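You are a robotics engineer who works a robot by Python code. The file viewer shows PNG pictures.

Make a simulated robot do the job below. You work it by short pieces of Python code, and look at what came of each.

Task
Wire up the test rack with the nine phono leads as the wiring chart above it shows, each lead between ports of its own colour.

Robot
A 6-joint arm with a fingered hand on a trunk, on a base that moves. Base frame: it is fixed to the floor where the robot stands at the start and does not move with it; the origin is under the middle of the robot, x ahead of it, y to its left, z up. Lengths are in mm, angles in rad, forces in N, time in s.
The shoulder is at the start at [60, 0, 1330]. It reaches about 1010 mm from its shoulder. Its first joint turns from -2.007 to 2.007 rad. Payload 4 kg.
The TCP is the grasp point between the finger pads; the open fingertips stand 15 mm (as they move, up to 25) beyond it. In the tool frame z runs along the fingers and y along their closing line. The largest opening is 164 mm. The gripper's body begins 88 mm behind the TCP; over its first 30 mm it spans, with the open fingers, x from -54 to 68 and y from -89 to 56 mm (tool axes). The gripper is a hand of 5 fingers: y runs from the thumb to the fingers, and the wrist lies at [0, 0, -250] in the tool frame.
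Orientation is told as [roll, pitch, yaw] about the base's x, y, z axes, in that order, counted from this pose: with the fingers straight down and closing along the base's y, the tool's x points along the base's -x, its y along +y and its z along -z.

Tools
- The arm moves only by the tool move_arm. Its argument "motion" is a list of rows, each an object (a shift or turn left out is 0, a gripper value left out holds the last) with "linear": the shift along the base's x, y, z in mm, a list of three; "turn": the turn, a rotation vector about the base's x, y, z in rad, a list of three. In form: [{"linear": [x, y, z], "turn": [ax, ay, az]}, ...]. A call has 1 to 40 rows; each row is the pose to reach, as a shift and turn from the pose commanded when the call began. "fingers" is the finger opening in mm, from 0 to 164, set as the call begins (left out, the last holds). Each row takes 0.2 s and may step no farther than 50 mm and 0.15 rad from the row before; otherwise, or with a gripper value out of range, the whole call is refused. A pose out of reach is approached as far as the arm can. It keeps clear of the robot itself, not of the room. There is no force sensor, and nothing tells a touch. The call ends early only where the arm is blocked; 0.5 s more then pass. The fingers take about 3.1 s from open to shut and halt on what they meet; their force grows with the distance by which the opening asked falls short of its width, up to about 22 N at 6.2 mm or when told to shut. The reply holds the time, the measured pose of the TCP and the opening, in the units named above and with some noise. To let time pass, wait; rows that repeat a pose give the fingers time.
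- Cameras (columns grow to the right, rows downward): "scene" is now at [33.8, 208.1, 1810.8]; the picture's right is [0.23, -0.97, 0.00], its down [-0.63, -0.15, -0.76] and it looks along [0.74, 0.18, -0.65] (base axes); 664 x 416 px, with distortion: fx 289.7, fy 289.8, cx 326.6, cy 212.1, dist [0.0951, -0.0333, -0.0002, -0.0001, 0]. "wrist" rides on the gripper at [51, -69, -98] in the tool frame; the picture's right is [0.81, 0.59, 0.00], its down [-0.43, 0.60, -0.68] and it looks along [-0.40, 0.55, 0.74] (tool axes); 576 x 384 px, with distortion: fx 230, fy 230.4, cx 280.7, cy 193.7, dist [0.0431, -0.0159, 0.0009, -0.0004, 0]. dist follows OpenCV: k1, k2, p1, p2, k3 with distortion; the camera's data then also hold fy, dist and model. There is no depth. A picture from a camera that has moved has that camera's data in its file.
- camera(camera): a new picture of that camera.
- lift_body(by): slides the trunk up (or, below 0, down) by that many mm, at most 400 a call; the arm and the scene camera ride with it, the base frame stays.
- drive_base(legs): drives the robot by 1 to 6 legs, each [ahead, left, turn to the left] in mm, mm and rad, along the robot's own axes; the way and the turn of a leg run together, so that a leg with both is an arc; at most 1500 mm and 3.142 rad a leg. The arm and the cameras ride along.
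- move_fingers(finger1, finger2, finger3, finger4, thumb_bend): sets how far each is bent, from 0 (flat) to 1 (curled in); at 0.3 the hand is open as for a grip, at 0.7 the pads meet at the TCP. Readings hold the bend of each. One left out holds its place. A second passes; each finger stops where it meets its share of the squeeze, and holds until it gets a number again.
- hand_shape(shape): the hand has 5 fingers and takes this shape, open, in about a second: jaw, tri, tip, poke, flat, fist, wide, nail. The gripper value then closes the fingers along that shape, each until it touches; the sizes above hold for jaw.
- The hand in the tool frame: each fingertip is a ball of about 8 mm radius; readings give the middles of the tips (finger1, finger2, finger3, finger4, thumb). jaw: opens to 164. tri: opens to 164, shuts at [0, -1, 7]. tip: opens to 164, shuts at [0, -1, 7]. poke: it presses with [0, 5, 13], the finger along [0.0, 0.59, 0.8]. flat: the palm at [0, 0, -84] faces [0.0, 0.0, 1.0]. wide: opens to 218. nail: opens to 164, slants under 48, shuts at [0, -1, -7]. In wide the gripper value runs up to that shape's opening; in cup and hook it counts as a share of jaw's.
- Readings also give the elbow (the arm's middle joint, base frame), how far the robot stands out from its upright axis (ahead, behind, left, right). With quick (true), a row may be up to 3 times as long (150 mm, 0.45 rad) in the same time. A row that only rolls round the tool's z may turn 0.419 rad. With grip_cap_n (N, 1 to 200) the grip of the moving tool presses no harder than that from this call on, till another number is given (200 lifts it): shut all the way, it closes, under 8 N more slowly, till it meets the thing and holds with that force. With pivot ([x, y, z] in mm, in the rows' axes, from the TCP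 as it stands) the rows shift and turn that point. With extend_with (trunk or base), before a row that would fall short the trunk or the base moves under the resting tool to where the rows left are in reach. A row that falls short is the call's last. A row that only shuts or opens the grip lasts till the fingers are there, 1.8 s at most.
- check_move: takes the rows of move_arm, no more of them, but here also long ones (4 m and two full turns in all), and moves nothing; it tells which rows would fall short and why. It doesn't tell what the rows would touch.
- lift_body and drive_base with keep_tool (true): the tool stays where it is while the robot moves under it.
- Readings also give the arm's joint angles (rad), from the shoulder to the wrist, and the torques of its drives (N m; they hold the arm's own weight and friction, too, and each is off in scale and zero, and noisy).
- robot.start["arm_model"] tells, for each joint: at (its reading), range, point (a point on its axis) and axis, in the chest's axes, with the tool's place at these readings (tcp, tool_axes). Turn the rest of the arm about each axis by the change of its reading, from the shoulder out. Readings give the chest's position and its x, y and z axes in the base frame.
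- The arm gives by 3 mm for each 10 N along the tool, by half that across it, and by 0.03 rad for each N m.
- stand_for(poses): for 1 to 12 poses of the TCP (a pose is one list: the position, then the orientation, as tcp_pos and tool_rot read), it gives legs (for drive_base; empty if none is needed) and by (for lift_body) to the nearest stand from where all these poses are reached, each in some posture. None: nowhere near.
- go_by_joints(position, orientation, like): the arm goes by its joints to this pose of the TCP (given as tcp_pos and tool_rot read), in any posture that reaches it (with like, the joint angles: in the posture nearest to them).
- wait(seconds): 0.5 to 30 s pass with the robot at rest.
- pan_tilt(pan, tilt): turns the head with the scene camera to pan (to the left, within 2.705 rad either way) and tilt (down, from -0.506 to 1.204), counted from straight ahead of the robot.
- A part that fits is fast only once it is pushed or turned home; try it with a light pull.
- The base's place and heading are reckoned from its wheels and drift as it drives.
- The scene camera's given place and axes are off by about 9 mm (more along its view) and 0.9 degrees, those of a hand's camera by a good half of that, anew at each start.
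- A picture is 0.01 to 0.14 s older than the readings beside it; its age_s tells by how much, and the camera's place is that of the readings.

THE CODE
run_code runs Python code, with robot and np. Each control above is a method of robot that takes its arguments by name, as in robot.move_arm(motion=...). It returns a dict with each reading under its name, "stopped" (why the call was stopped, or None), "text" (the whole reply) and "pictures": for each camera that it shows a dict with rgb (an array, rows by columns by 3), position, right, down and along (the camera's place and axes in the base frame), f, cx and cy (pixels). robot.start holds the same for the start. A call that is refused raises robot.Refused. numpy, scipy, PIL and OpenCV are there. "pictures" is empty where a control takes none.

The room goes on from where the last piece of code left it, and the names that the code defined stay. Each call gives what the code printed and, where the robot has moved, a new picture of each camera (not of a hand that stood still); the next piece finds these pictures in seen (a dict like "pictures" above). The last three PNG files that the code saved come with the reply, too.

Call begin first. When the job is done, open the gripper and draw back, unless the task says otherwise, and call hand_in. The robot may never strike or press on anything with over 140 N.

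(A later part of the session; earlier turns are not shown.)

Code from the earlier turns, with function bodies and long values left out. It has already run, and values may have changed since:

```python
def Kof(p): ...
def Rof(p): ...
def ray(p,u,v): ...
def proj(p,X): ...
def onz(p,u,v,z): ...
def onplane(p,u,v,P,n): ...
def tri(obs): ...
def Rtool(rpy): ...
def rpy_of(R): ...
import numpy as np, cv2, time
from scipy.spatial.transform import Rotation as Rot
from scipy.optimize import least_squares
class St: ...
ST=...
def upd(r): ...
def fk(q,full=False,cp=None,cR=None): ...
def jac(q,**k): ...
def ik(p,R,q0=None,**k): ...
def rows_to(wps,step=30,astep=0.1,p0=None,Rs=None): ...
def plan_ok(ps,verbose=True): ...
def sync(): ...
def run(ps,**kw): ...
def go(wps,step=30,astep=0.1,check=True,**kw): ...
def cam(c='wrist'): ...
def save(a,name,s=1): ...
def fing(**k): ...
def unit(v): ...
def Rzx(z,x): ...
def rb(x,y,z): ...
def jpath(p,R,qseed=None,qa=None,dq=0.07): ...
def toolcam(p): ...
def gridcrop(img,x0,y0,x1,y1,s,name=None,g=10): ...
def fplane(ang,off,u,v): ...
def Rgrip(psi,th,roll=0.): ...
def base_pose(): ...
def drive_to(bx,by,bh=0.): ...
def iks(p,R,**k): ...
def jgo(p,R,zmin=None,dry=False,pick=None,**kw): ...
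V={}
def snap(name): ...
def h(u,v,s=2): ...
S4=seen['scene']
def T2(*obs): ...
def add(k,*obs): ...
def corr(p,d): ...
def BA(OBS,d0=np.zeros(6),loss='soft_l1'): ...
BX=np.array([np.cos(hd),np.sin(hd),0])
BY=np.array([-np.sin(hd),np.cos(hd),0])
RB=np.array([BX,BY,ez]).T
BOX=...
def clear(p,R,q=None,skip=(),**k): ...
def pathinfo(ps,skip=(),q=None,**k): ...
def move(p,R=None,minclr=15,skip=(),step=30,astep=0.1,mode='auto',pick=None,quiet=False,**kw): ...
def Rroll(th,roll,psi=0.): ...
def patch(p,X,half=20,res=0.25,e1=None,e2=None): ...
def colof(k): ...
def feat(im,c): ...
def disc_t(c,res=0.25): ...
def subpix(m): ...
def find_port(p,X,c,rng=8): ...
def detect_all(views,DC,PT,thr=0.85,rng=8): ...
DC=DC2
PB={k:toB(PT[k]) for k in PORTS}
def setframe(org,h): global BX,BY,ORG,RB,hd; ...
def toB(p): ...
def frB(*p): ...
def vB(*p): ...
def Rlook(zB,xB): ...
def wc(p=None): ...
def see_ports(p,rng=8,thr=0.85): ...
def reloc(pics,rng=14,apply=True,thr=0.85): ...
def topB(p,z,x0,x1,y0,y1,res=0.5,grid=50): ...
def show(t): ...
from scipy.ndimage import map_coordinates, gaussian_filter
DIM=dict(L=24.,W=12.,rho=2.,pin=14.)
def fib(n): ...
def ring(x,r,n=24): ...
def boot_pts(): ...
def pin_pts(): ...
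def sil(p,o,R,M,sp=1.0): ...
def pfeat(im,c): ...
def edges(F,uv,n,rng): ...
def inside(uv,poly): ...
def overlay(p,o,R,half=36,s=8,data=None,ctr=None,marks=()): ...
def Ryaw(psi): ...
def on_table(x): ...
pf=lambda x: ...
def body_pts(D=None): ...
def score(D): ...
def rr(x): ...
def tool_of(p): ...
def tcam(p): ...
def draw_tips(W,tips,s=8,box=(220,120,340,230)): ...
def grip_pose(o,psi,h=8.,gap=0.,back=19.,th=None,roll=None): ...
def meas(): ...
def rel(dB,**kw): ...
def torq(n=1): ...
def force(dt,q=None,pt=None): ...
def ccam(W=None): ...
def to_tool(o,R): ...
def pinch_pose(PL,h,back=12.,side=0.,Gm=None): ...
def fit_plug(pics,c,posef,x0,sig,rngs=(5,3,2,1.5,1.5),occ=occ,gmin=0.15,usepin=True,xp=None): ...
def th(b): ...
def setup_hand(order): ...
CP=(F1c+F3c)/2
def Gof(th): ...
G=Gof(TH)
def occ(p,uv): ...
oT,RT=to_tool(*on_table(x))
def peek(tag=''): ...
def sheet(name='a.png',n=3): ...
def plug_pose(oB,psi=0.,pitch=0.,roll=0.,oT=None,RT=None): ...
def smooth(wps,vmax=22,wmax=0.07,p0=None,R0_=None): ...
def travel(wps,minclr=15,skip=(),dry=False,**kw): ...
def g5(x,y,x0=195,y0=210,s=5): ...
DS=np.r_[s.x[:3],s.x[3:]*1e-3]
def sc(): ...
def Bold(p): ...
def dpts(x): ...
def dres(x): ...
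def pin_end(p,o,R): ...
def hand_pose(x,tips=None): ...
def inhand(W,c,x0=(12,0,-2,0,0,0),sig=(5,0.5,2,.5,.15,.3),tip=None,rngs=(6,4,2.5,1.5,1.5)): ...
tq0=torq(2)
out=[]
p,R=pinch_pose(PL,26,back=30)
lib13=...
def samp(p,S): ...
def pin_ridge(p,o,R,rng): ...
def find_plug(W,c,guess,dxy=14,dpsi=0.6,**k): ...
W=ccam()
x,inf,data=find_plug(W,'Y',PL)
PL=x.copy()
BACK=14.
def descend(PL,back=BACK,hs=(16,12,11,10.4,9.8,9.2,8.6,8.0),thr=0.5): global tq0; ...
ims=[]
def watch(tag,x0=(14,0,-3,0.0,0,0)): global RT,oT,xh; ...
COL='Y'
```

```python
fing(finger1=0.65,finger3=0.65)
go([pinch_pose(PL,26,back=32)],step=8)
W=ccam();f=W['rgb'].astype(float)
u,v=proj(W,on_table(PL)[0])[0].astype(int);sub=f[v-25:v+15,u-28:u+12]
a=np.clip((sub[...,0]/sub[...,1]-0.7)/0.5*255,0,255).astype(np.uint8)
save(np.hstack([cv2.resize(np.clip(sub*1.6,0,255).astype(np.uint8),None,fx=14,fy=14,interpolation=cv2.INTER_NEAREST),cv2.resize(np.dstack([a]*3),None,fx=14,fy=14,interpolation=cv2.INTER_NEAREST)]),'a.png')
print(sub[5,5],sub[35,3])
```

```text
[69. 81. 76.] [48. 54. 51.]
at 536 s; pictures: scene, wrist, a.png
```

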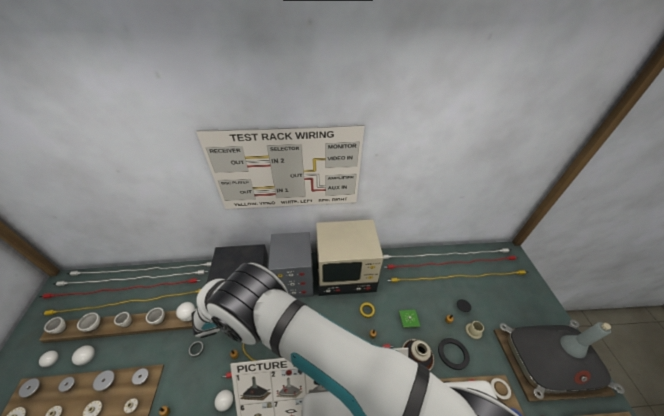

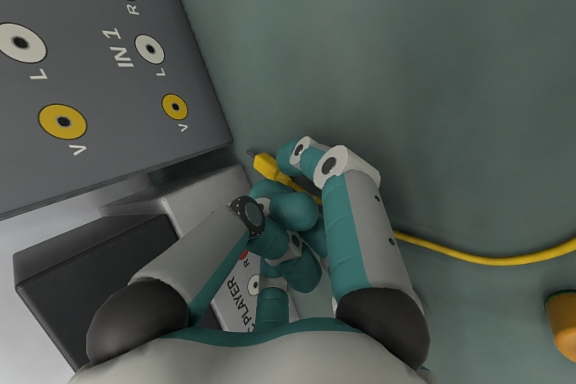

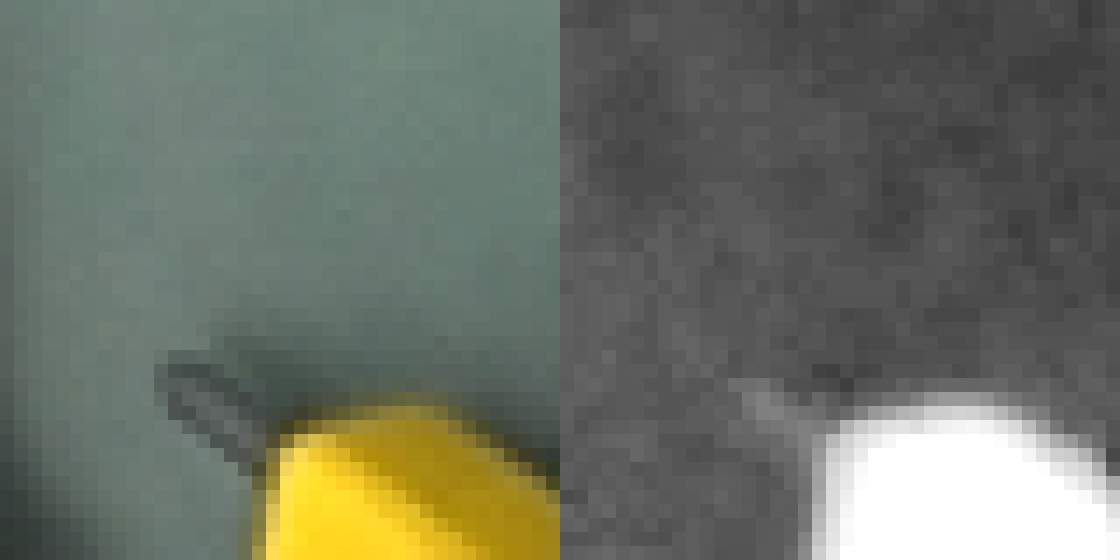

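```python
x,inf,data=find_plug(W,'Y',PL,usepin=False);print(x,inf);PL=x.copy()
ims=[overlay(W,*on_table(x),half=30,s=6,data=data)]
def peek(tag=''):
    W=cam();im=W['rgb'][138:198,240:300];g=min(2.5,215/max(60,np.percentile(im,99)))
    ims.append(gridcrop(np.clip(W['rgb']*g,0,255).astype(np.uint8),240,138,300,198,6));print(tag,'F',force(ST.tq-tq0).round(1),ST.tips[[0,2]].ravel(),round(np.linalg.norm(ST.tips[0]-ST.tips[2]),1));return W
go([pinch_pose(PL,24,BACK)]);hh=descend(PL);peek('down')
fing(finger1=0.668,finger3=0.668);go([pinch_pose(PL,hh-0.4,BACK)])
fing(finger1=0.69,finger3=0.69);peek('.69')
rel([0,0,3]);torq();peek('up3')
rel([0,0,6]);torq();peek('up9')
rel([0,0,25],step=8);torq();peek('up34')
sheet()
```

```text
[965.506 320.971  -0.799] {'n': 50, 'inl': 42, 'med': 0.21, 'pin': 0, 'po': np.float64(0.0), 's': 0.77}
touch at 9.8 [ 1.9 -0.7  1. ]
down F [ 1.9 -0.7  1. ] [ 16.3  -4.5   5.2 -11.5  15.1   6.2] 34.0
.69 F [-1.4  1.7  3.8] [11.3 -5.4  8.9 -7.4  9.9  8.7] 24.2
up3 F [ 0.   0.  -0.3] [11.8 -2.8  9.  -6.7 11.   9. ] 23.1
up9 F [ 0.   0.1 -0. ] [11.8 -2.8  9.  -6.7 11.   9. ] 23.1
up34 F [-0.2  0.1 -0.1] [11.8 -2.8  9.  -6.7 11.   9. ] 23.1
at 550 s; pictures: scene, wrist, a.png
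```

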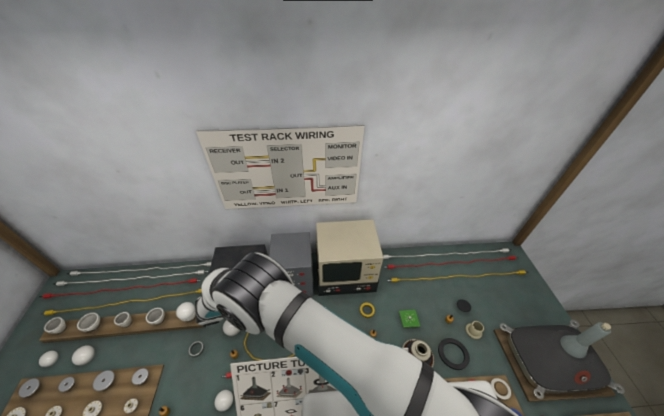

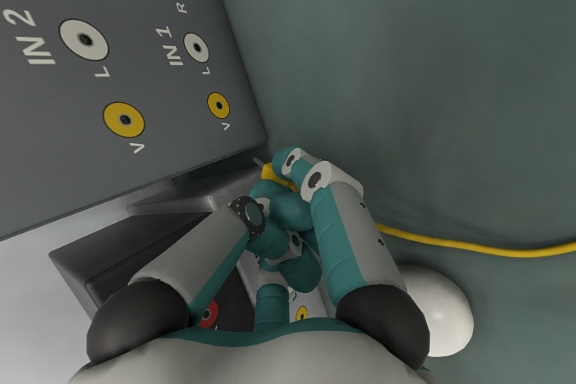

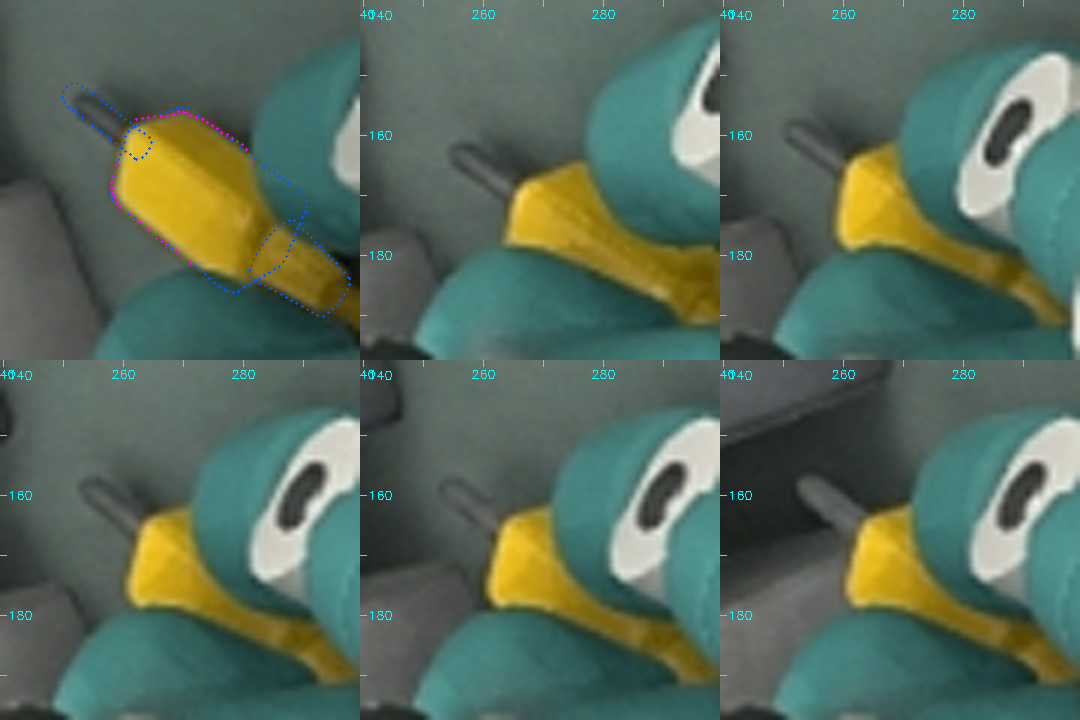

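```python
ims=[];watch('held')
def tip_pose(tB,oT,RT,roll=0.,psi=0.,pitch=0.):
    Rp=RB@Rot.from_euler('xyz',[roll,-pitch,psi]).as_matrix()
    # keep the hand upright: take out the plug's own roll in the hand
    a=RT[:,0];l=unit(G[:,1]-a*(a@G[:,1]));Rn=np.array([a,l,np.cross(a,l)]).T
    R=Rp@Rn.T;return frB(tB)-R@(oT+DIM['pin']*a),R
K='disY'
travel([(ST.cmdp+vB(-20,20,50),None),tip_pose(PB[K]+[-20,0,35],oT,RT)],minclr=8)
move(*tip_pose(PB[K]+[-12,0,0],oT,RT),minclr=3,step=8,skip=('egg','egg2'))
tq0=torq(2);watch('port')
W=ccam();print(see_ports(W),proj(W,frB(PB[K])))
sheet()
```

```text
held F [-0.2  0.1 -0.1] x [17.3  -0.08 -3.29 -0.09  0.12 -0.19] tip [32.   2.9 -8.6] {'n': 19, 'inl': 18, 'med': 0.09, 'pin': 12, 'po': np.float64(-0.12)} [11.8 -2.8  9.  -6.7 11.   9. ] 23.1
18 rows {'err': 0.1, 'step': 0.06, 'clr': (12.9, 'left', 10), 'q': array([-1.075,  1.286,  1.358, -1.403,  0.71 , -0.111])}
move [941.7 458.8 808.7] {'err': 0.0, 'step': 0.03, 'clr': (26.3, 'cups', 8), 'q': array([-1.062,  1.385,  1.26 , -1.414,  0.704, -0.111])}
port F [-0.1  0.   0.2] x [16.   -0.02 -1.63 -0.15  0.07 -0.17] tip [30.7  1.5 -8.4] {'n': 17, 'inl': 17, 'med': 0.21, 'pin': 0, 'po': np.float64(0.0)} [11.8 -2.8  9.  -6.7 11.   9. ] 23.1
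{'recW': array([121.899, 108.757]), 'recY': array([134.367, 175.594]), 'disR': array([256.161,  32.933]), 'disY': array([239.334, 148.848])} [[241.929 149.058]]
at 556 s; pictures: scene, wrist, a.png
```

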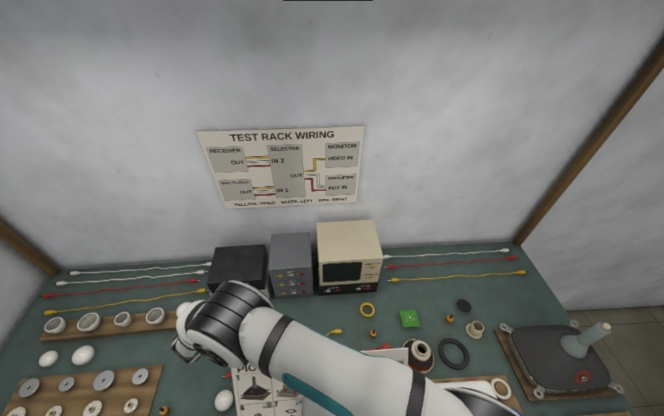

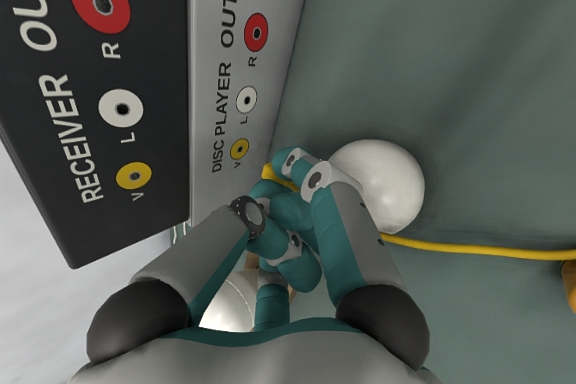

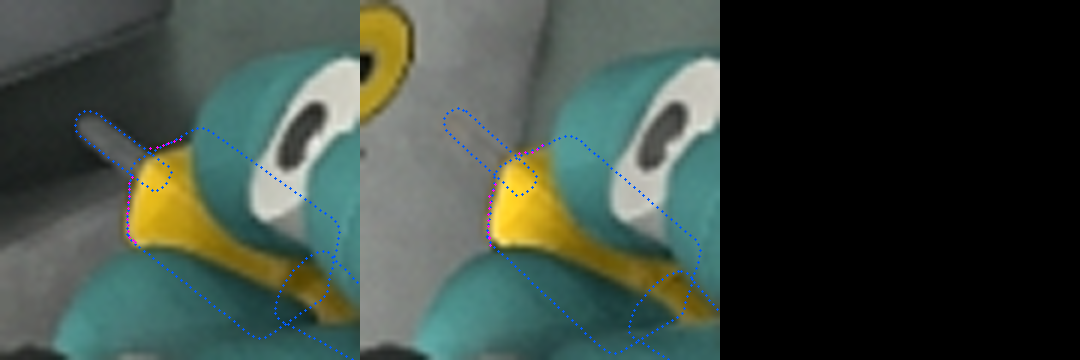

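```python
lib14=r'''
def pcam(W=None,thr=0.85,quiet=False,excl=()):
    """wrist camera corrected by the ports that it sees; also the shift (bench axes) against the commanded pose"""
    W=ccam(W);o={k:v for k,v in see_ports(W,5,thr).items() if k not in excl}
    if not o: print('no ports seen');W['d']=np.zeros(3);return W
    X=np.array([frB(PB[k]) for k in o]);U=np.array(list(o.values()));c=ST.cmdp
    def mk(x):
        q=dict(W);Rr=Rot.from_rotvec(vB(x[3:])*1e-3).as_matrix();q['position']=c+Rr@(W['position']-c)+vB(x[:3]);q['right'],q['down'],q['along']=(Rr@Rof(W)).T;return q
    s=least_squares(lambda x:np.r_[(proj(mk(x),X)-U).ravel()/0.3,x[:3]/3,x[3:]/5],np.zeros(6),loss='soft_l1')
    q=mk(s.x);q['d']=s.x[:3];q['ports']=o
    if not quiet:print('pnp',list(o),s.x.round(1),'res',np.abs(s.fun[:-6]*.3).max().round(2))
    return q
def camframe(P,X):
    """tool point -> world, through the corrected camera P"""
    T=tcam(P);return P['position']+Rof(P)@(Rof(T).T@(X-T['position']))
'''
exec(lib14)
xh=np.array([17.3,-0.08,-3.29,-0.09,0.12,-0.19]);oT,RT=hand_pose(xh);tipT=oT+14*RT[:,0]
P=pcam();t=toB(camframe(P,tipT));print('tip-port',t-PB[K])
rel(PB[K]+[-6,0,5]-t);P=pcam();t=toB(camframe(P,tipT));print('tip-port',t-PB[K]);tq0=torq(3)
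ims=[];peek()
for i in range(16):
    rel([0.7,0,0]);F=force(torq(1)-tq0);print(i,F.round(2),end=' | ')
    if F[0]<-0.45:break
P=pcam();t=toB(camframe(P,tipT));print('tip-port',t-PB[K])
ims.append(overlay(tcam(P),oT,RT,half=30,s=6,ctr=(262,165),marks=[proj(P,frB(PB[K]))[0]]));peek();sheet()
```

```text
pnp ['recW', 'recY', 'disR', 'disY'] [-2.2 -1.2 -0.9 -0.6 -6.1  3.5] res 0.46
tip-port [-14.11   -1.168  -0.835]
pnp ['recW', 'recY', 'disR', 'disY'] [-2.1 -0.8 -1.7 -0.2 -5.9  4. ] res 0.35
tip-port [-5.913  0.384  4.147]
 F [ 0.1  0.  -0.1] [11.8 -2.8  9.  -6.7 11.   9. ] 23.1
0 [ 0.09 -0.06 -0.21] | 1 [-0.16 -0.03  0.02] | 2 [-0.06 -0.13  0.04] | 3 [ 0.07 -0.06 -0.23] | 4 [-0.2  -0.12  0.05] | 5 [-0.27 -0.11  0.17] | 6 [ 0.15 -0.14 -0.15] | 7 [-0.64 -0.11  0.36] | pnp ['recW', 'recY', 'disR'] [-3.6 -0.6 -0.2 -1.3 -7.6  2.3] res 0.28
tip-port [-1.819  0.527  5.74 ]
 F [-0.6 -0.1  0.4] [11.8 -2.8  9.  -6.7 11.   9. ] 23.1
at 566 s; pictures: scene, wrist, a.png
```

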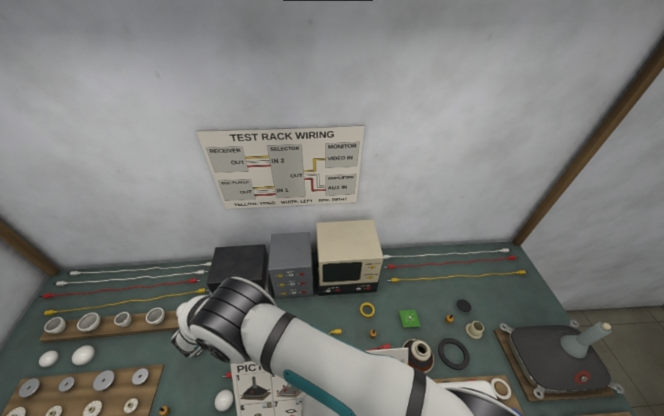

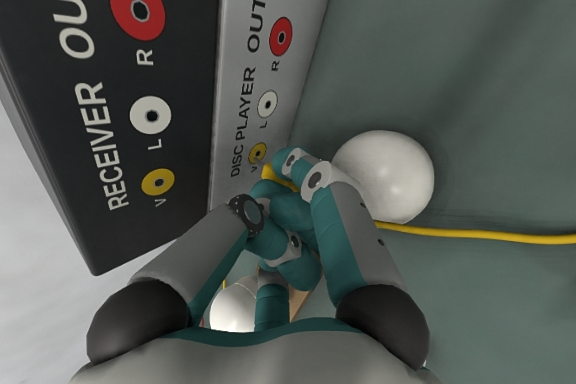

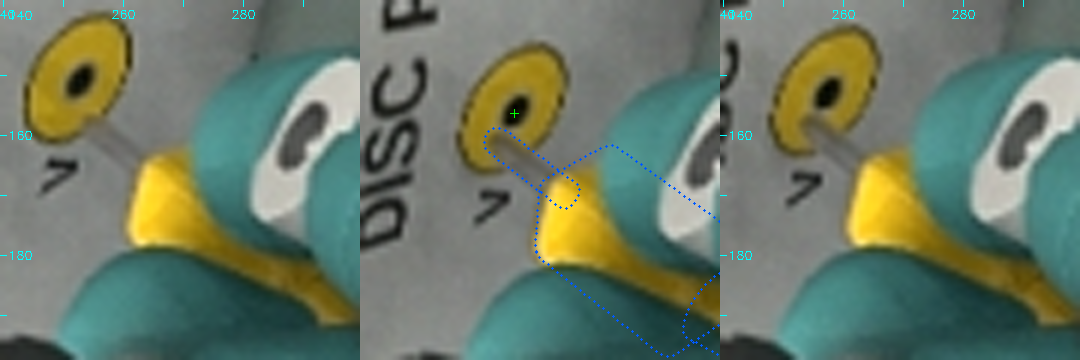

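```python
def on_panel(P,uv,k,off=0.): return toB(onplane(P,uv[0],uv[1],frB(PB[k])-off*BX,BX))
def disc_centre(P,k,mask=None):
    im=patch(P,frB(PB[k]),15,0.25);t,mk=disc_t(colof(k));m=np.nan_to_num(cv2.matchTemplate(feat(im,colof(k)),t,cv2.TM_CCOEFF_NORMED,mask=mk),nan=-1)
    x,y,s=subpix(m);return PB[k]+[0,-(x*.25-4),-(y*.25-4)],s
hc,s=disc_centre(P,K);print(hc-PB[K],s)
print('model tip centre px',proj(tcam(P),oT+12.35*RT[:,0]))
for uv in [(254.3,158.3),(254.6,158.6)]:
    X=on_panel(P,uv,K,1.65);print(uv,X-hc,'model',toB(camframe(P,oT+12.35*RT[:,0]))-hc)
print('ray',ray(P,254.3,158.3)[1]@RB)
a=patch(P,frB(PB[K])-1.65*BX,20,0.05);save(np.hstack([np.clip(a*1.5,0,255).astype(np.uint8),cv2.resize(gridcrop(np.clip(P['rgb']*1.5,0,255).astype(np.uint8),244,140,276,172,25,None,2),(801,801))]),'a.png')
```

```text
[ 0.    -0.406  0.22 ] 0.8613402247428894
model tip centre px [[254.521 158.205]]
(254.3, 158.3) [-1.65   2.576  3.72 ] model [-3.469  0.934  5.515]
(254.6, 158.6) [-1.65   2.934  3.342] model [-3.469  0.934  5.515]
ray [ 0.577  0.513 -0.635]
at 566 s; pictures: a.png
```

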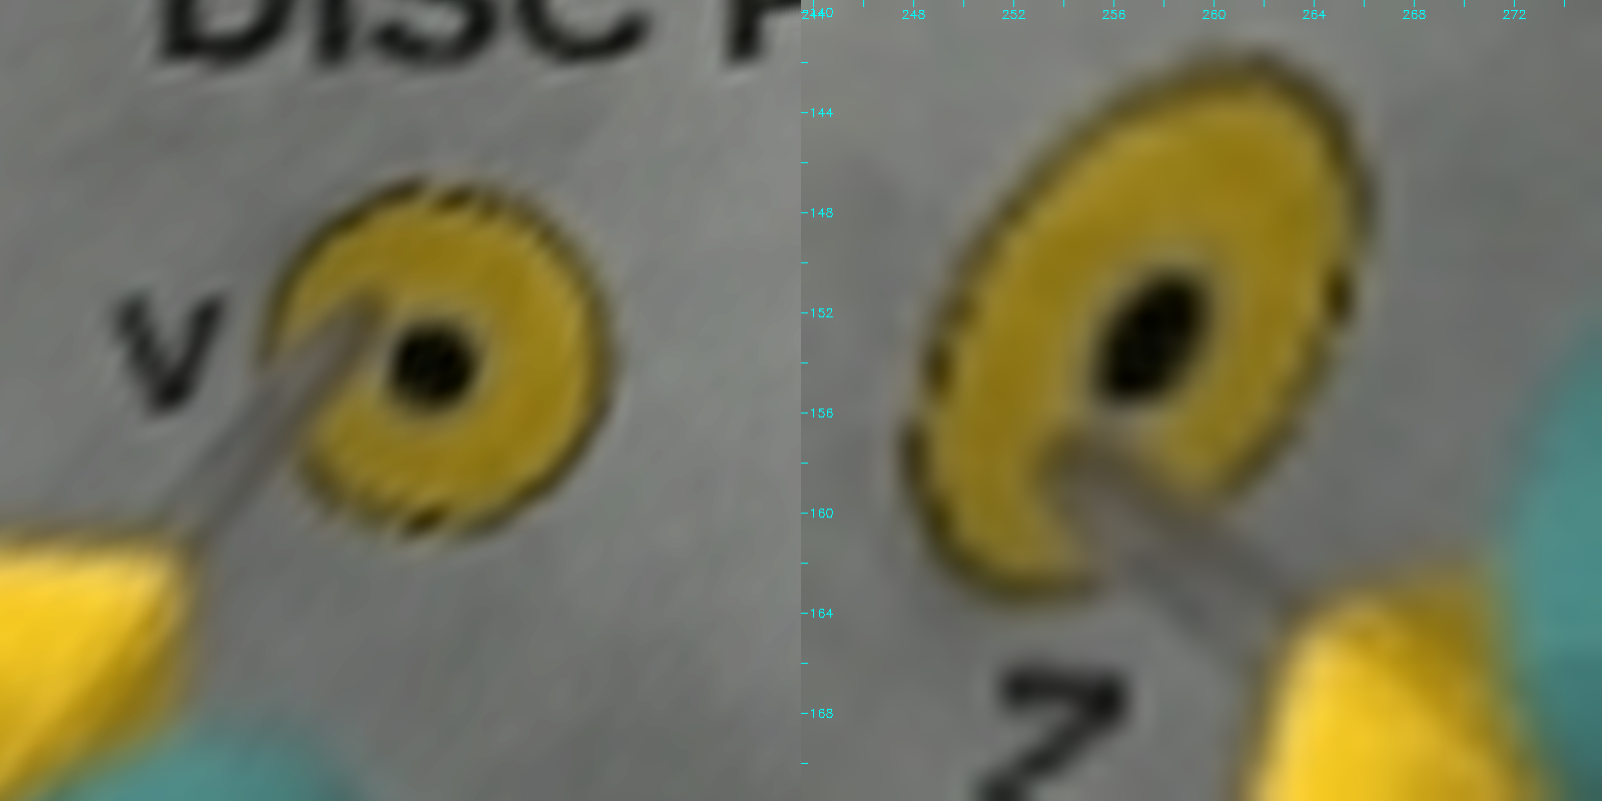

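```python
def peek(tag='',box=(240,138,300,198),s=6):
    W=cam();x0,y0,x1,y1=box;im=W['rgb'][y0:y1,x0:x1];g=min(2.5,215/max(60,np.percentile(im,99)))
    a=gridcrop(np.clip(W['rgb']*g,0,255).astype(np.uint8),x0,y0,x1,y1,s);cv2.putText(a,str(tag),(30,a.shape[0]-8),0,.6,(255,255,255),1);ims.append(a)
    print(tag,'F',force(ST.tq-tq0).round(1),ST.tips[[0,2]].ravel());return W
ims=[]
pc=ST.cmdp.copy()
rel([-1.5,0,0]);rel([0,-2.9,-3.1]);tq0=torq(3);peek(-1.5)
d=-1.5
for i in range(8):
    rel([1,0,0]);d+=1;F=force(torq(1)-tq0);peek(d)
    if np.linalg.norm(F)>2:break
sheet()
```

```text
-1.5 F [-0.1  0.   0.1] [11.8 -2.8  9.  -6.7 11.   9. ]
-0.5 F [0.  0.1 0. ] [11.8 -2.8  9.  -6.7 11.   9. ]
0.5 F [-0.  0.  0.] [11.8 -2.8  9.  -6.7 11.   9. ]
1.5 F [-0.3 -0.  -0. ] [11.8 -2.8  9.  -6.7 11.   9. ]
2.5 F [-1.  -0.1  0.2] [11.8 -2.8  9.  -6.5 11.6  9.2]
3.5 F [-4.  -0.2  1.6] [12.7 -2.5  8.3 -5.5 11.4  8.7]
at 573 s; pictures: scene, wrist, a.png
```

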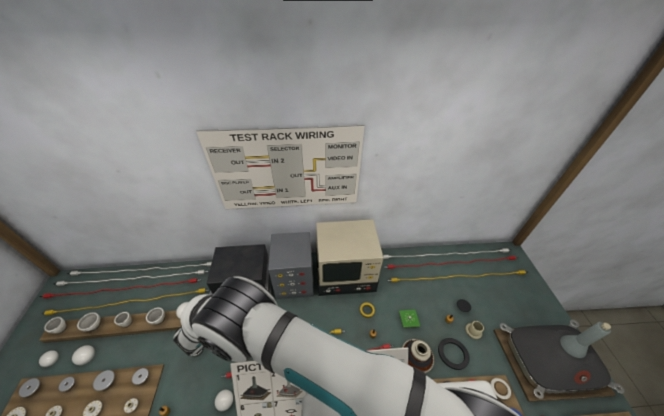

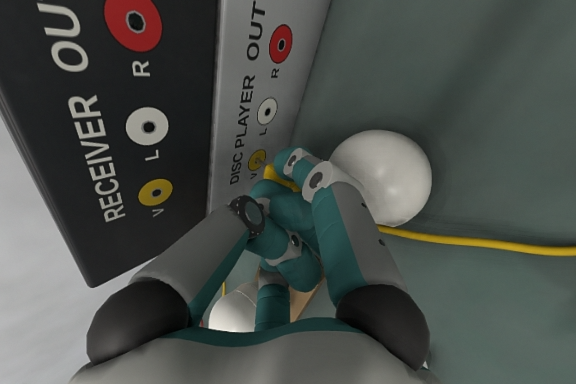

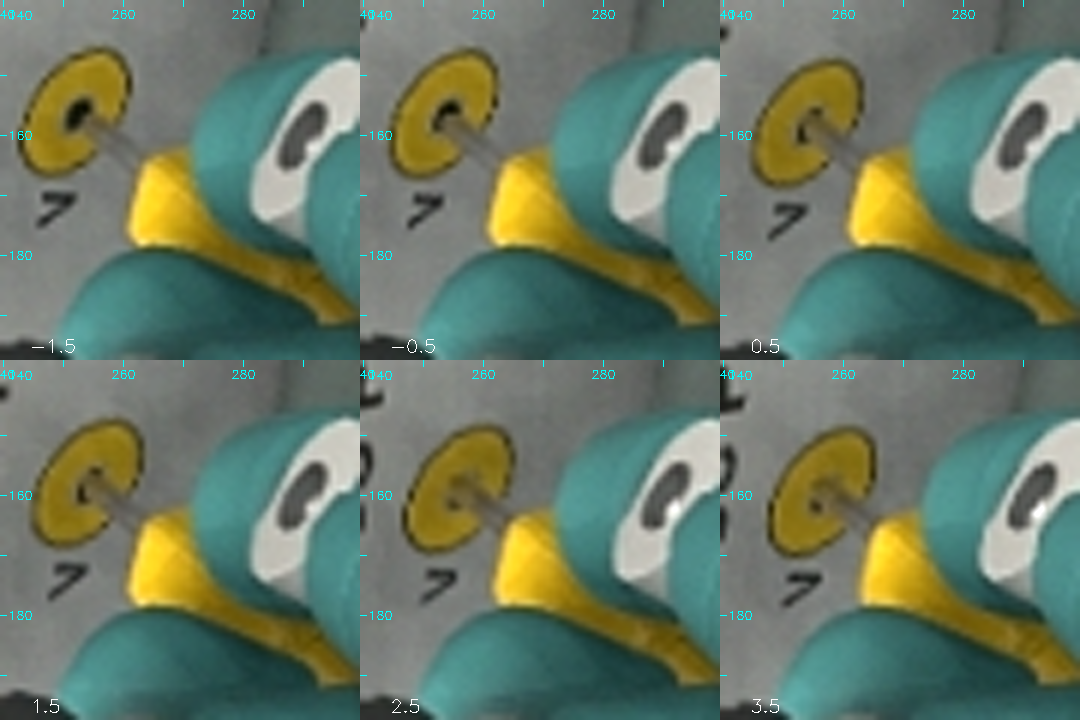

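```python
ims=[]
for i in range(9):
    rel([0.8,0,0]);d+=.8;F=force(torq(1)-tq0);peek(round(d,1))
    if np.linalg.norm(F)>9:break
sheet()
```

```text
4.3 F [-4.8 -0.4  1.6] [13.3 -2.3  9.2 -5.5 11.4  8.7]
5.1 F [-5.8 -0.3  2.2] [13.3 -2.3  9.2 -5.6 11.9  8.8]
5.9 F [ 0.3 -0.1 -0.6] [  8.8  -4.2   6.7 -10.5   2.5   4.5]
6.7 F [-0.4 -0.1  0.4] [ 8.8 -4.2  7.4 -6.3  8.1  7.9]
7.5 F [ 0.1 -0.1 -0.1] [ 8.8 -4.2  7.4 -6.3  8.1  7.9]
8.3 F [-0.2 -0.1  0.3] [ 8.8 -4.2  7.4 -6.3  8.1  7.9]
9.1 F [ 0.1  0.1 -0.1] [ 8.8 -4.2  7.4 -6.3  8.1  7.9]
9.9 F [ 0.1 -0.  -0.1] [ 8.8 -4.2  7.4 -6.3  8.1  7.9]
10.7 F [-0.1 -0.1  0. ] [ 8.8 -4.2  7.4 -6.3  8.1  7.9]
at 583 s; pictures: scene, wrist, a.png
```

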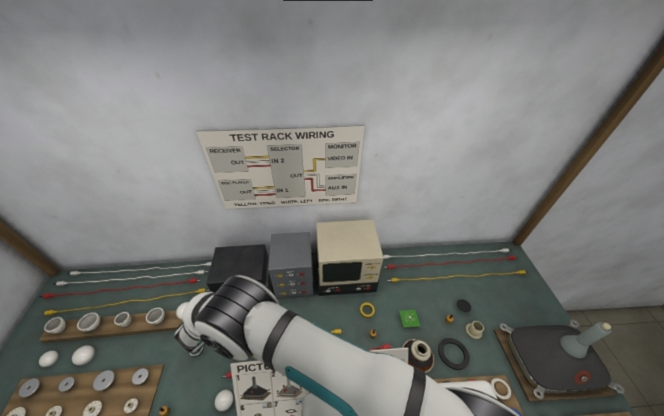

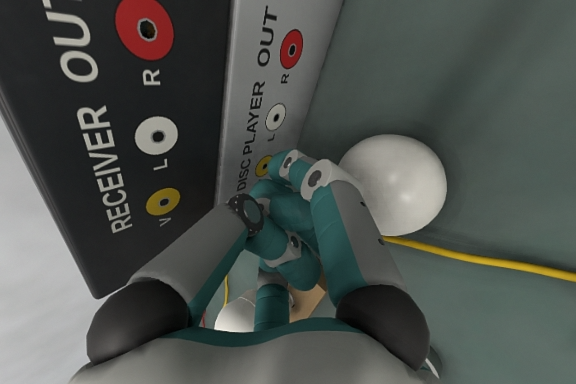

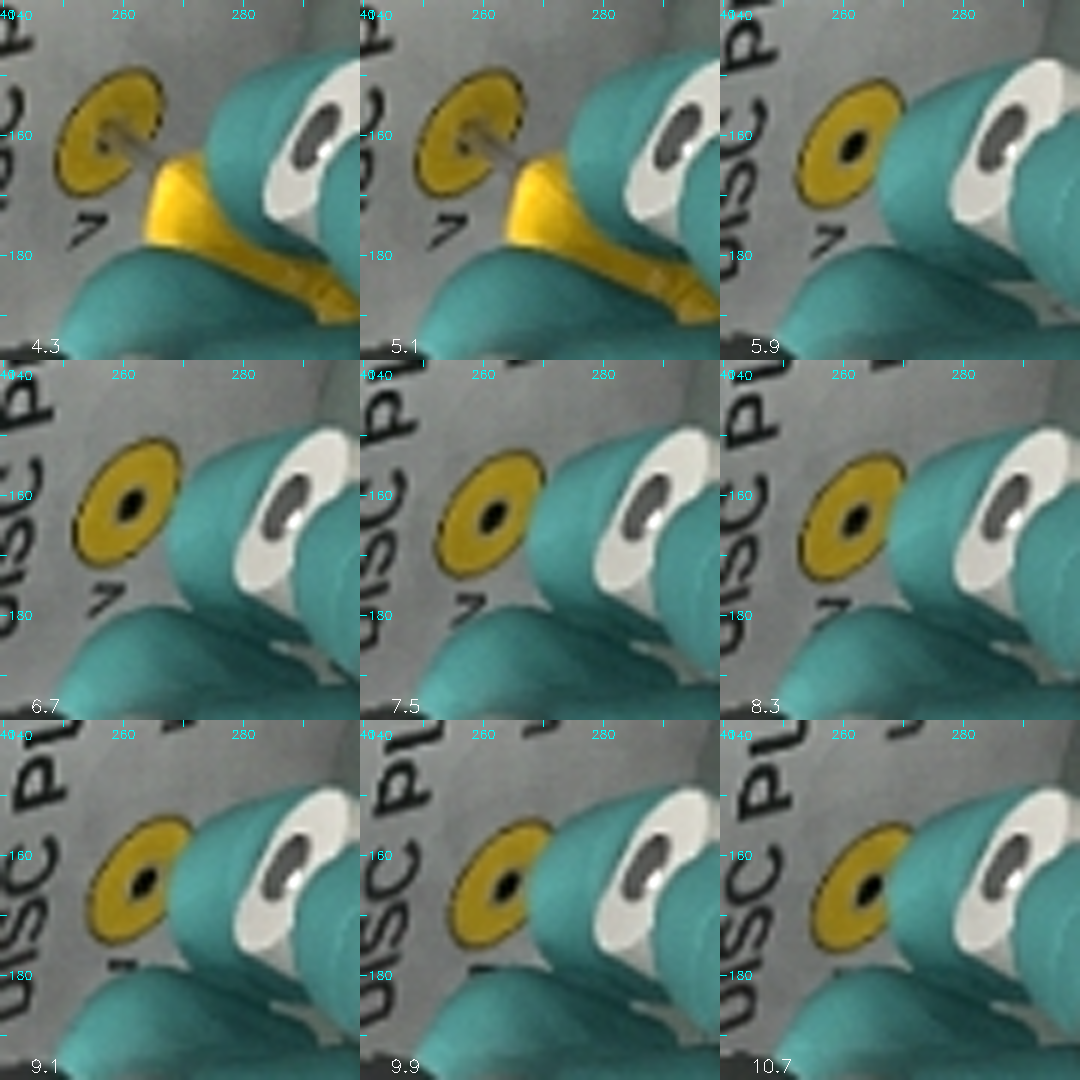

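```python
fing(finger1=0.645,finger3=0.645)
rel([-20,0,25],step=8);rel([-15,-10,50],step=12)
W=ccam();save(topB(W,766,780,1000,250,560,0.3,50),'a.png')
```

```text
at 587 s; pictures: scene, wrist, a.png
```

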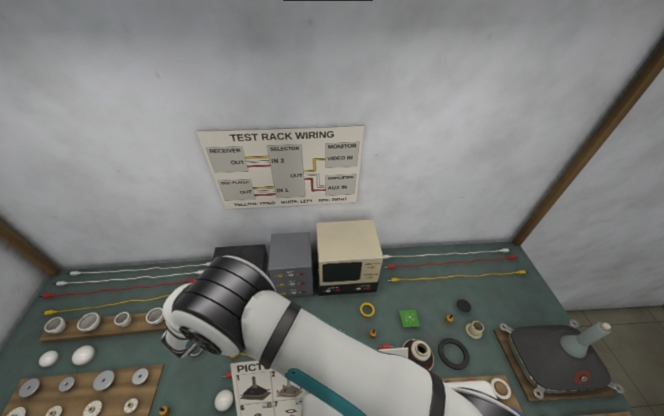

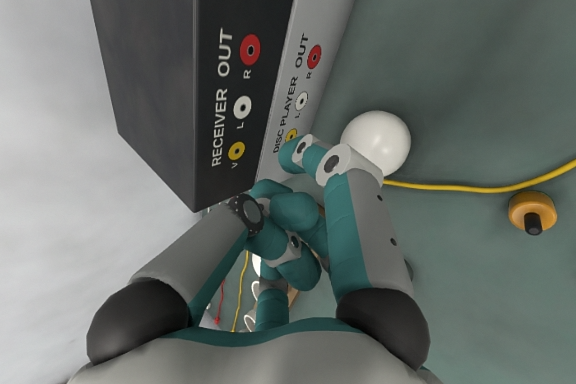

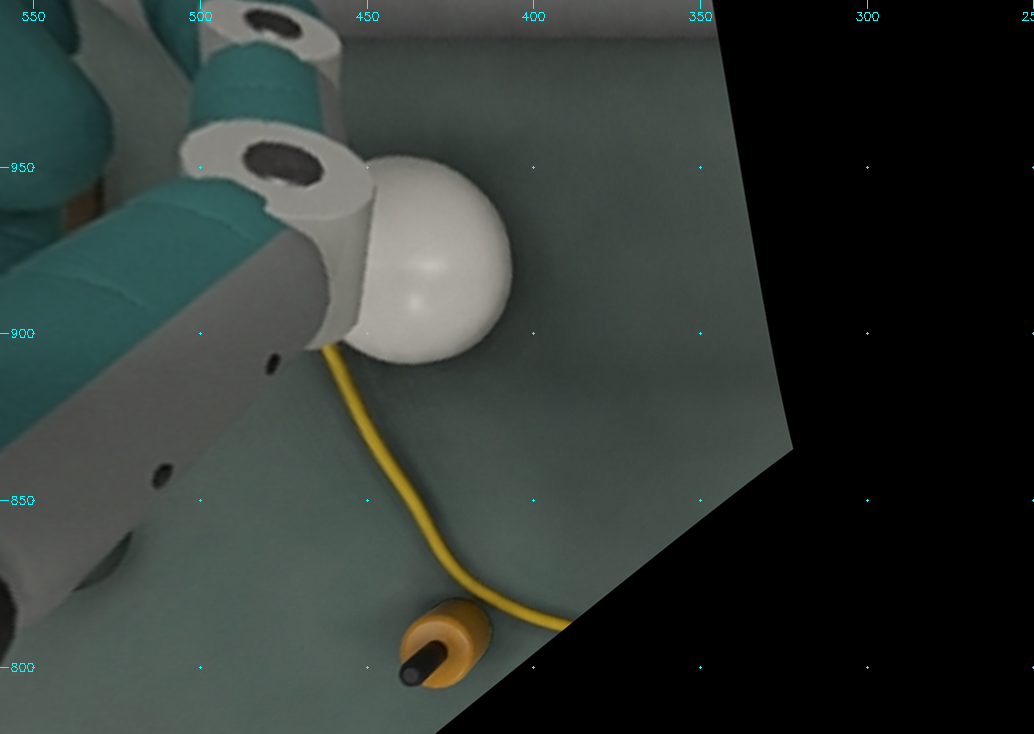

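```python
rel([-10,60,50],step=15)
W=ccam();save(topB(W,766,780,1000,300,600,0.3,50),'a.png');print(toB(W['position']),ST.q)
```

```text
[ 857.845  420.756 1030.044] [-1.133  1.126  1.365 -1.204  0.78  -0.316]
at 589 s; pictures: scene, wrist, a.png
```

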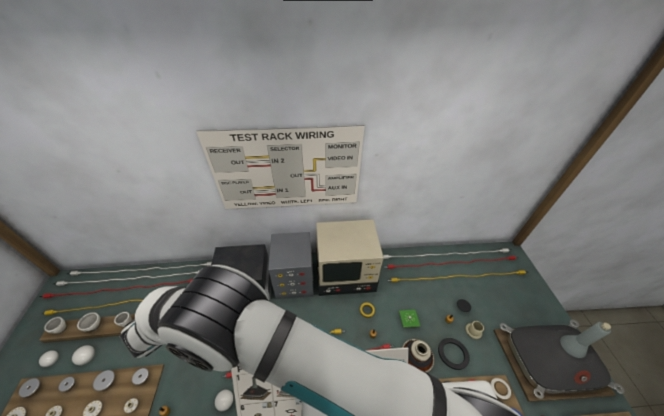

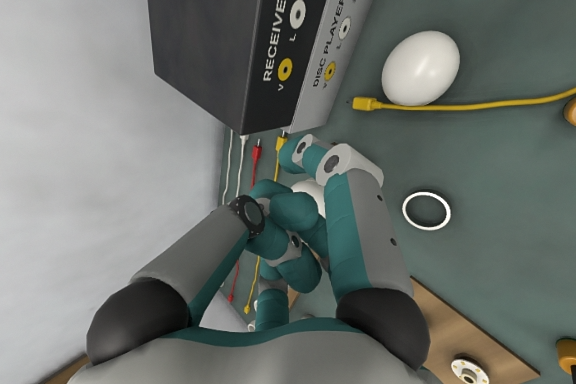

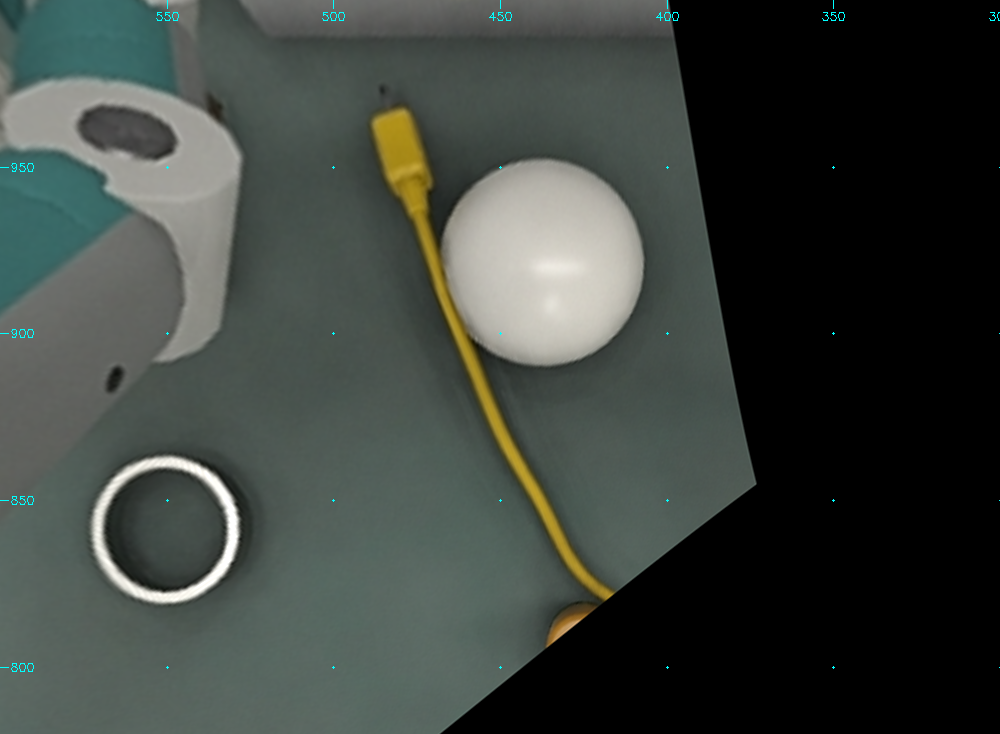

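```python
BOX['egg']=((897,415,700),(941,459,797));BOX['egg2']=((889,407,700),(949,467,785))
travel([plug_pose([900,400,1020],-0.6,0),plug_pose([860,110,950],-1.5,0)])
W=ccam();Sc=sc();save(np.hstack([topB(W,766,720,1000,-50,300,0.5,50),topB(Sc,766,720,1000,-50,300,0.5,50)]),'a.png')
```

```text
26 rows {'err': 0.0, 'step': 0.05, 'clr': (40.0, 'sign', 4), 'q': array([-0.698,  0.803,  1.941, -0.661,  0.941,  0.231])}
at 594 s; pictures: scene, wrist, a.png
```

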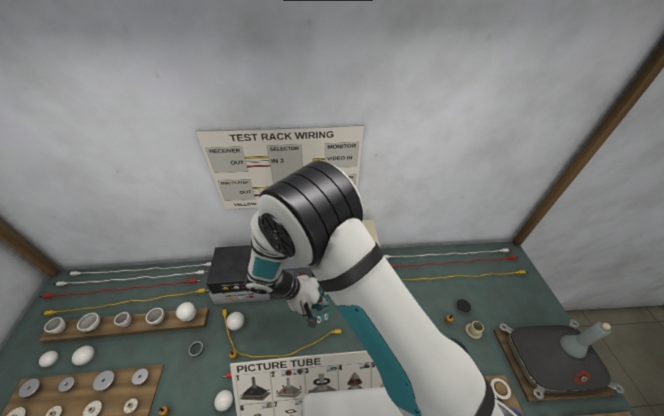

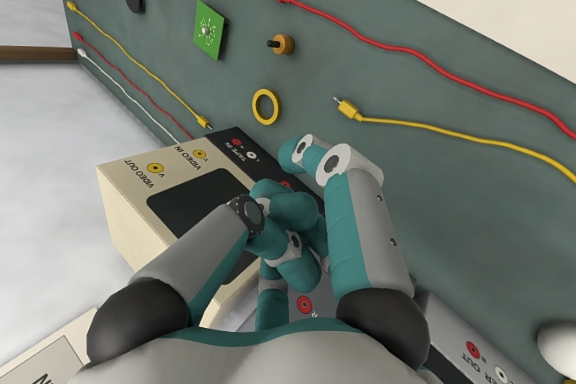

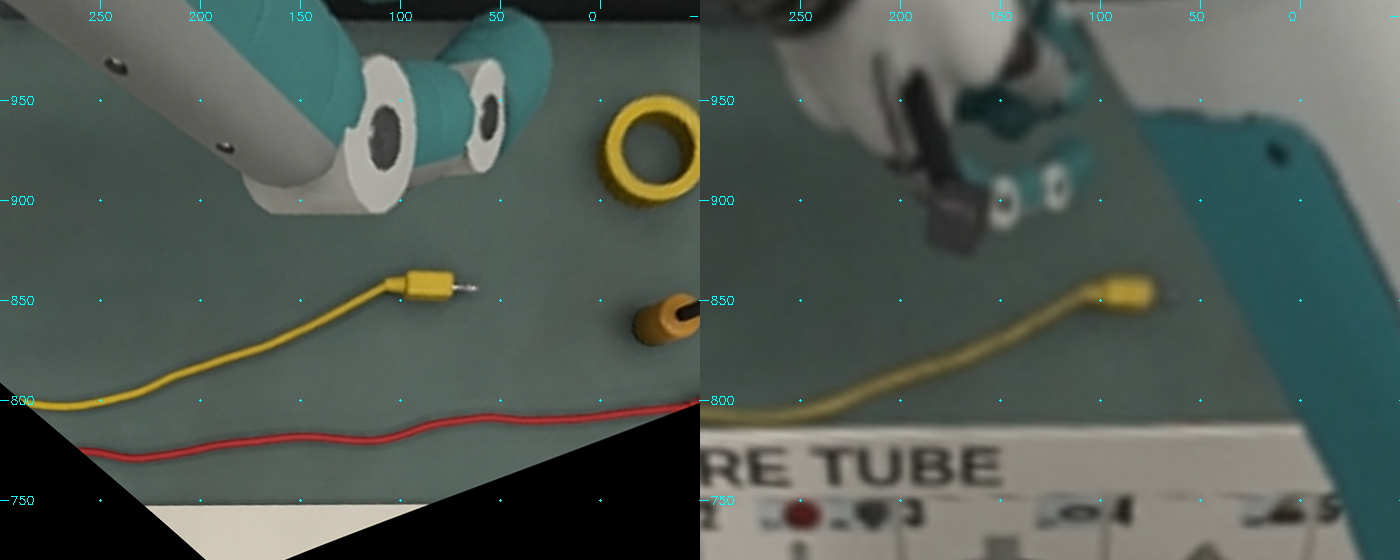

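```python
def look(PLg,c,h=26,back=34,minclr=8,skip=(),**k):
    global PL
    move(*pinch_pose(PLg,h,back),skip=('table',)+skip,minclr=minclr,quiet=True,step=20)
    W=ccam();x,inf,data=find_plug(W,c,PLg,usepin=False,**k);print('plug',x.round(2),inf);PL=x.copy()
    ims.append(overlay(W,*on_table(x),half=30,s=6,data=data));return x,inf
def pick(PL,sq=0.69,back=BACK,minclr=5,skip=()):
    move(*pinch_pose(PL,24,back),skip=('table',)+skip,minclr=minclr,quiet=True)
    hh=descend(PL,back);peek('down')
    fing(finger1=0.668,finger3=0.668);go([pinch_pose(PL,hh-0.6,back)])
    fing(finger1=sq,finger3=sq);peek('shut')
    rel([0,0,3]);rel([0,0,30],step=8);torq();peek('up')
ims=[];fing(finger1=0.65,finger3=0.65)
move(*pinch_pose([857,74,-1.6],80,34),skip=('table',))
x,inf=look(np.array([857,74,-1.6]),'Y')
if inf['inl']>30: pick(PL,0.695);watch('held')
sheet()
```

```text
move [858.  108.4 847.9] {'err': 0.0, 'step': 0.07, 'clr': (32.8, 'sign', 4), 'q': array([-0.658,  1.099,  1.78 , -0.684,  0.849,  0.358])}
plug [855.04  76.19  -1.6 ] {'n': 52, 'inl': 47, 'med': 0.22, 'pin': 0, 'po': np.float64(0.0), 's': 0.35}
touch at 10.4 [0.3 0.3 1.1]
down F [0.3 0.3 1.1] [ 16.5  -4.7   7.  -10.6  15.3   5.9]
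shut F [-1.3  2.2  3.4] [11.8 -4.8  8.6 -7.1  9.   8.4]
up F [-0.1  0.3  0.2] [11.5 -4.   9.7 -7.1  9.   8.4]
held F [-0.1  0.3  0.2] x [13.63 -0.05 -3.68 -0.02  0.01 -0.21] tip [30.1 -1.  -5.3] {'n': 15, 'inl': 15, 'med': 0.16, 'pin': 13, 'po': np.float64(-0.12)} [11.5 -4.   9.7 -7.1  9.   8.4] 22.7
at 609 s; pictures: scene, wrist, a.png
```

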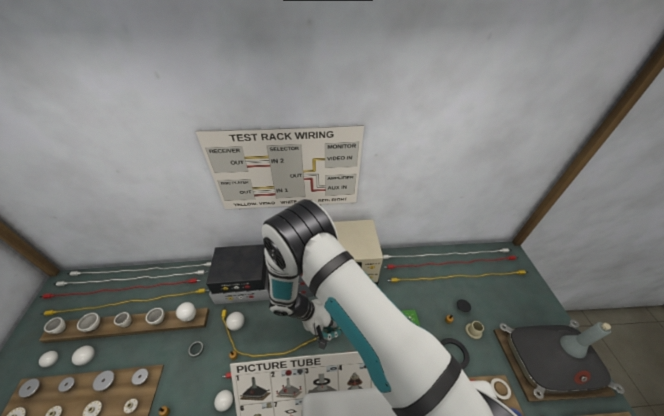

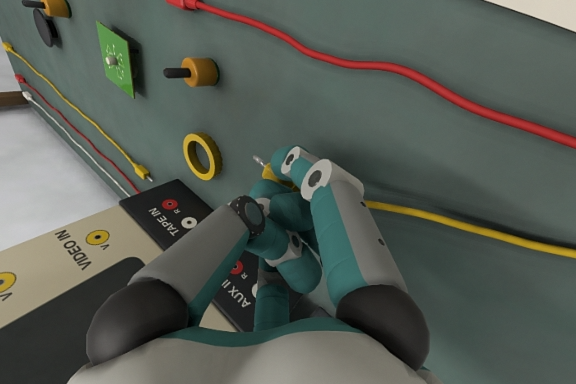

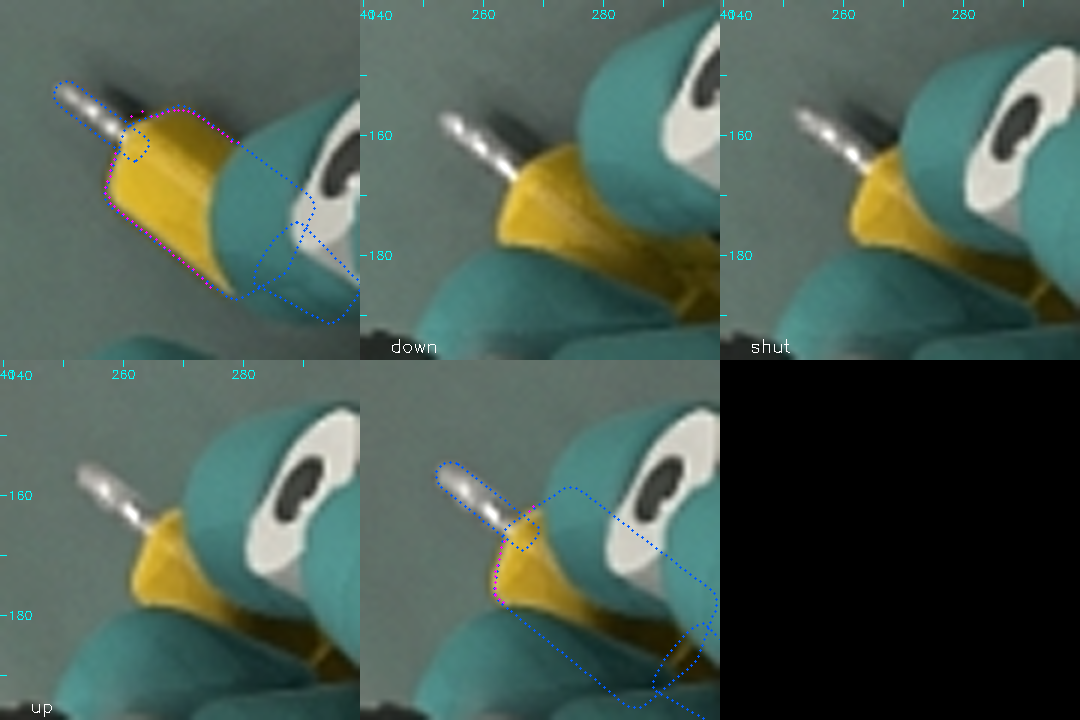

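```python
K='in1Y';TIPC=12.35
travel([(ST.cmdp+vB(20,60,50),None),tip_pose(PB[K]+[-30,0,50],oT,RT)],minclr=8)
move(*tip_pose(PB[K]+[-12,0,4],oT,RT),minclr=3,step=10)
ims=[];tq0=torq(2);x0=xh.copy();o0,R0h=oT.copy(),RT.copy();watch('port',x0)
print('tip px before/after',proj(tcam(W),o0+TIPC*R0h[:,0]),proj(tcam(W),oT+TIPC*RT[:,0]))
def touch(step=0.6,n=16,thr=0.4):
    global tq0
    tq0=torq(3)
    for i in range(n):
        rel([step,0,0]);F=force(torq(1)-tq0)
        if F[0]<-thr:
            F=force((ST.tq+torq(1))/2-tq0)
            if F[0]<-thr*.8:break
    print('contact after',round((i+1)*step,1),F.round(2));return (i+1)*step,F
P=pcam();t=toB(camframe(P,oT+14*RT[:,0]));rel(PB[K]+[-5,1,6]-t)
touch()
P=pcam();hc,s=disc_centre(P,K);uv=proj(tcam(P),oT+TIPC*RT[:,0])[0]
print('disc',hc-PB[K],s,'offset by contact',on_panel(P,uv,K,1.65)-hc,'model',toB(camframe(P,oT+TIPC*RT[:,0]))-hc)
ims.append(overlay(tcam(P),oT,RT,half=30,s=6,ctr=(262,165),marks=[proj(P,frB(hc))[0]]));peek();sheet()
```

```text
32 rows {'err': 0.0, 'step': 0.09, 'clr': (-5.1, 'sign', 3), 'q': array([-0.817,  1.019,  1.986, -2.178,  0.595,  0.453])}
Traceback (most recent call last):
  File "code84", line 3, in <module>
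    travel([(ST.cmdp+vB(20,60,50),None),tip_pose(PB[K]+[-30,0,50],oT,RT)],minclr=8)
    ~~~~~~^^^^^^^^^^^^^^^^^^^^^^^^^^^^^^^^^^^^^^^^^^^^^^^^^^^^^^^^^^^^^^^^^^^^^^^^^
  File "code61", line 18, in travel
    if inf['clr'][0]<minclr or inf['err']>1 or inf['step']>0.4: raise RuntimeError('refused')
                                                                ^^^^^^^^^^^^^^^^^^^^^^^^^^^^^
RuntimeError: refused
at 609 s; pictures: none, as the robot has not moved
```

```python
Sc=corr(S4,DS)
for k,uv in [('e',h(100,535)),('f',h(465,616))]:
    print([Bold(onz(corr(V[k],DC),*uv,z)).round() for z in (1000,1010,1020,1030)])
print([Bold(onz(Sc,335,277,z)).round() for z in (1000,1010,1020,1030)])
S=corr(seen['scene'],DS)
gridcrop(S['rgb'],215,345,275,385,10,'a.png')
print([toB(onz(S,229.5,362,z)).round() for z in (1000,1010,1020,1030)])
```

```text
[array([ 675.,  124., 1000.]), array([ 687.,  130., 1010.]), array([ 700.,  137., 1020.]), array([ 712.,  143., 1030.])]
[array([ 672.,  157., 1000.]), array([ 685.,  171., 1010.]), array([ 698.,  184., 1020.]), array([ 712.,  197., 1030.])]
[array([ 711.,  361., 1000.]), array([ 707.,  361., 1010.]), array([ 703.,  362., 1020.]), array([ 699.,  362., 1030.])]
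[array([711., 366., 999.]), array([ 708.,  363., 1009.]), array([ 704.,  360., 1019.]), array([ 701.,  358., 1029.])]
at 609 s; pictures: a.png
```

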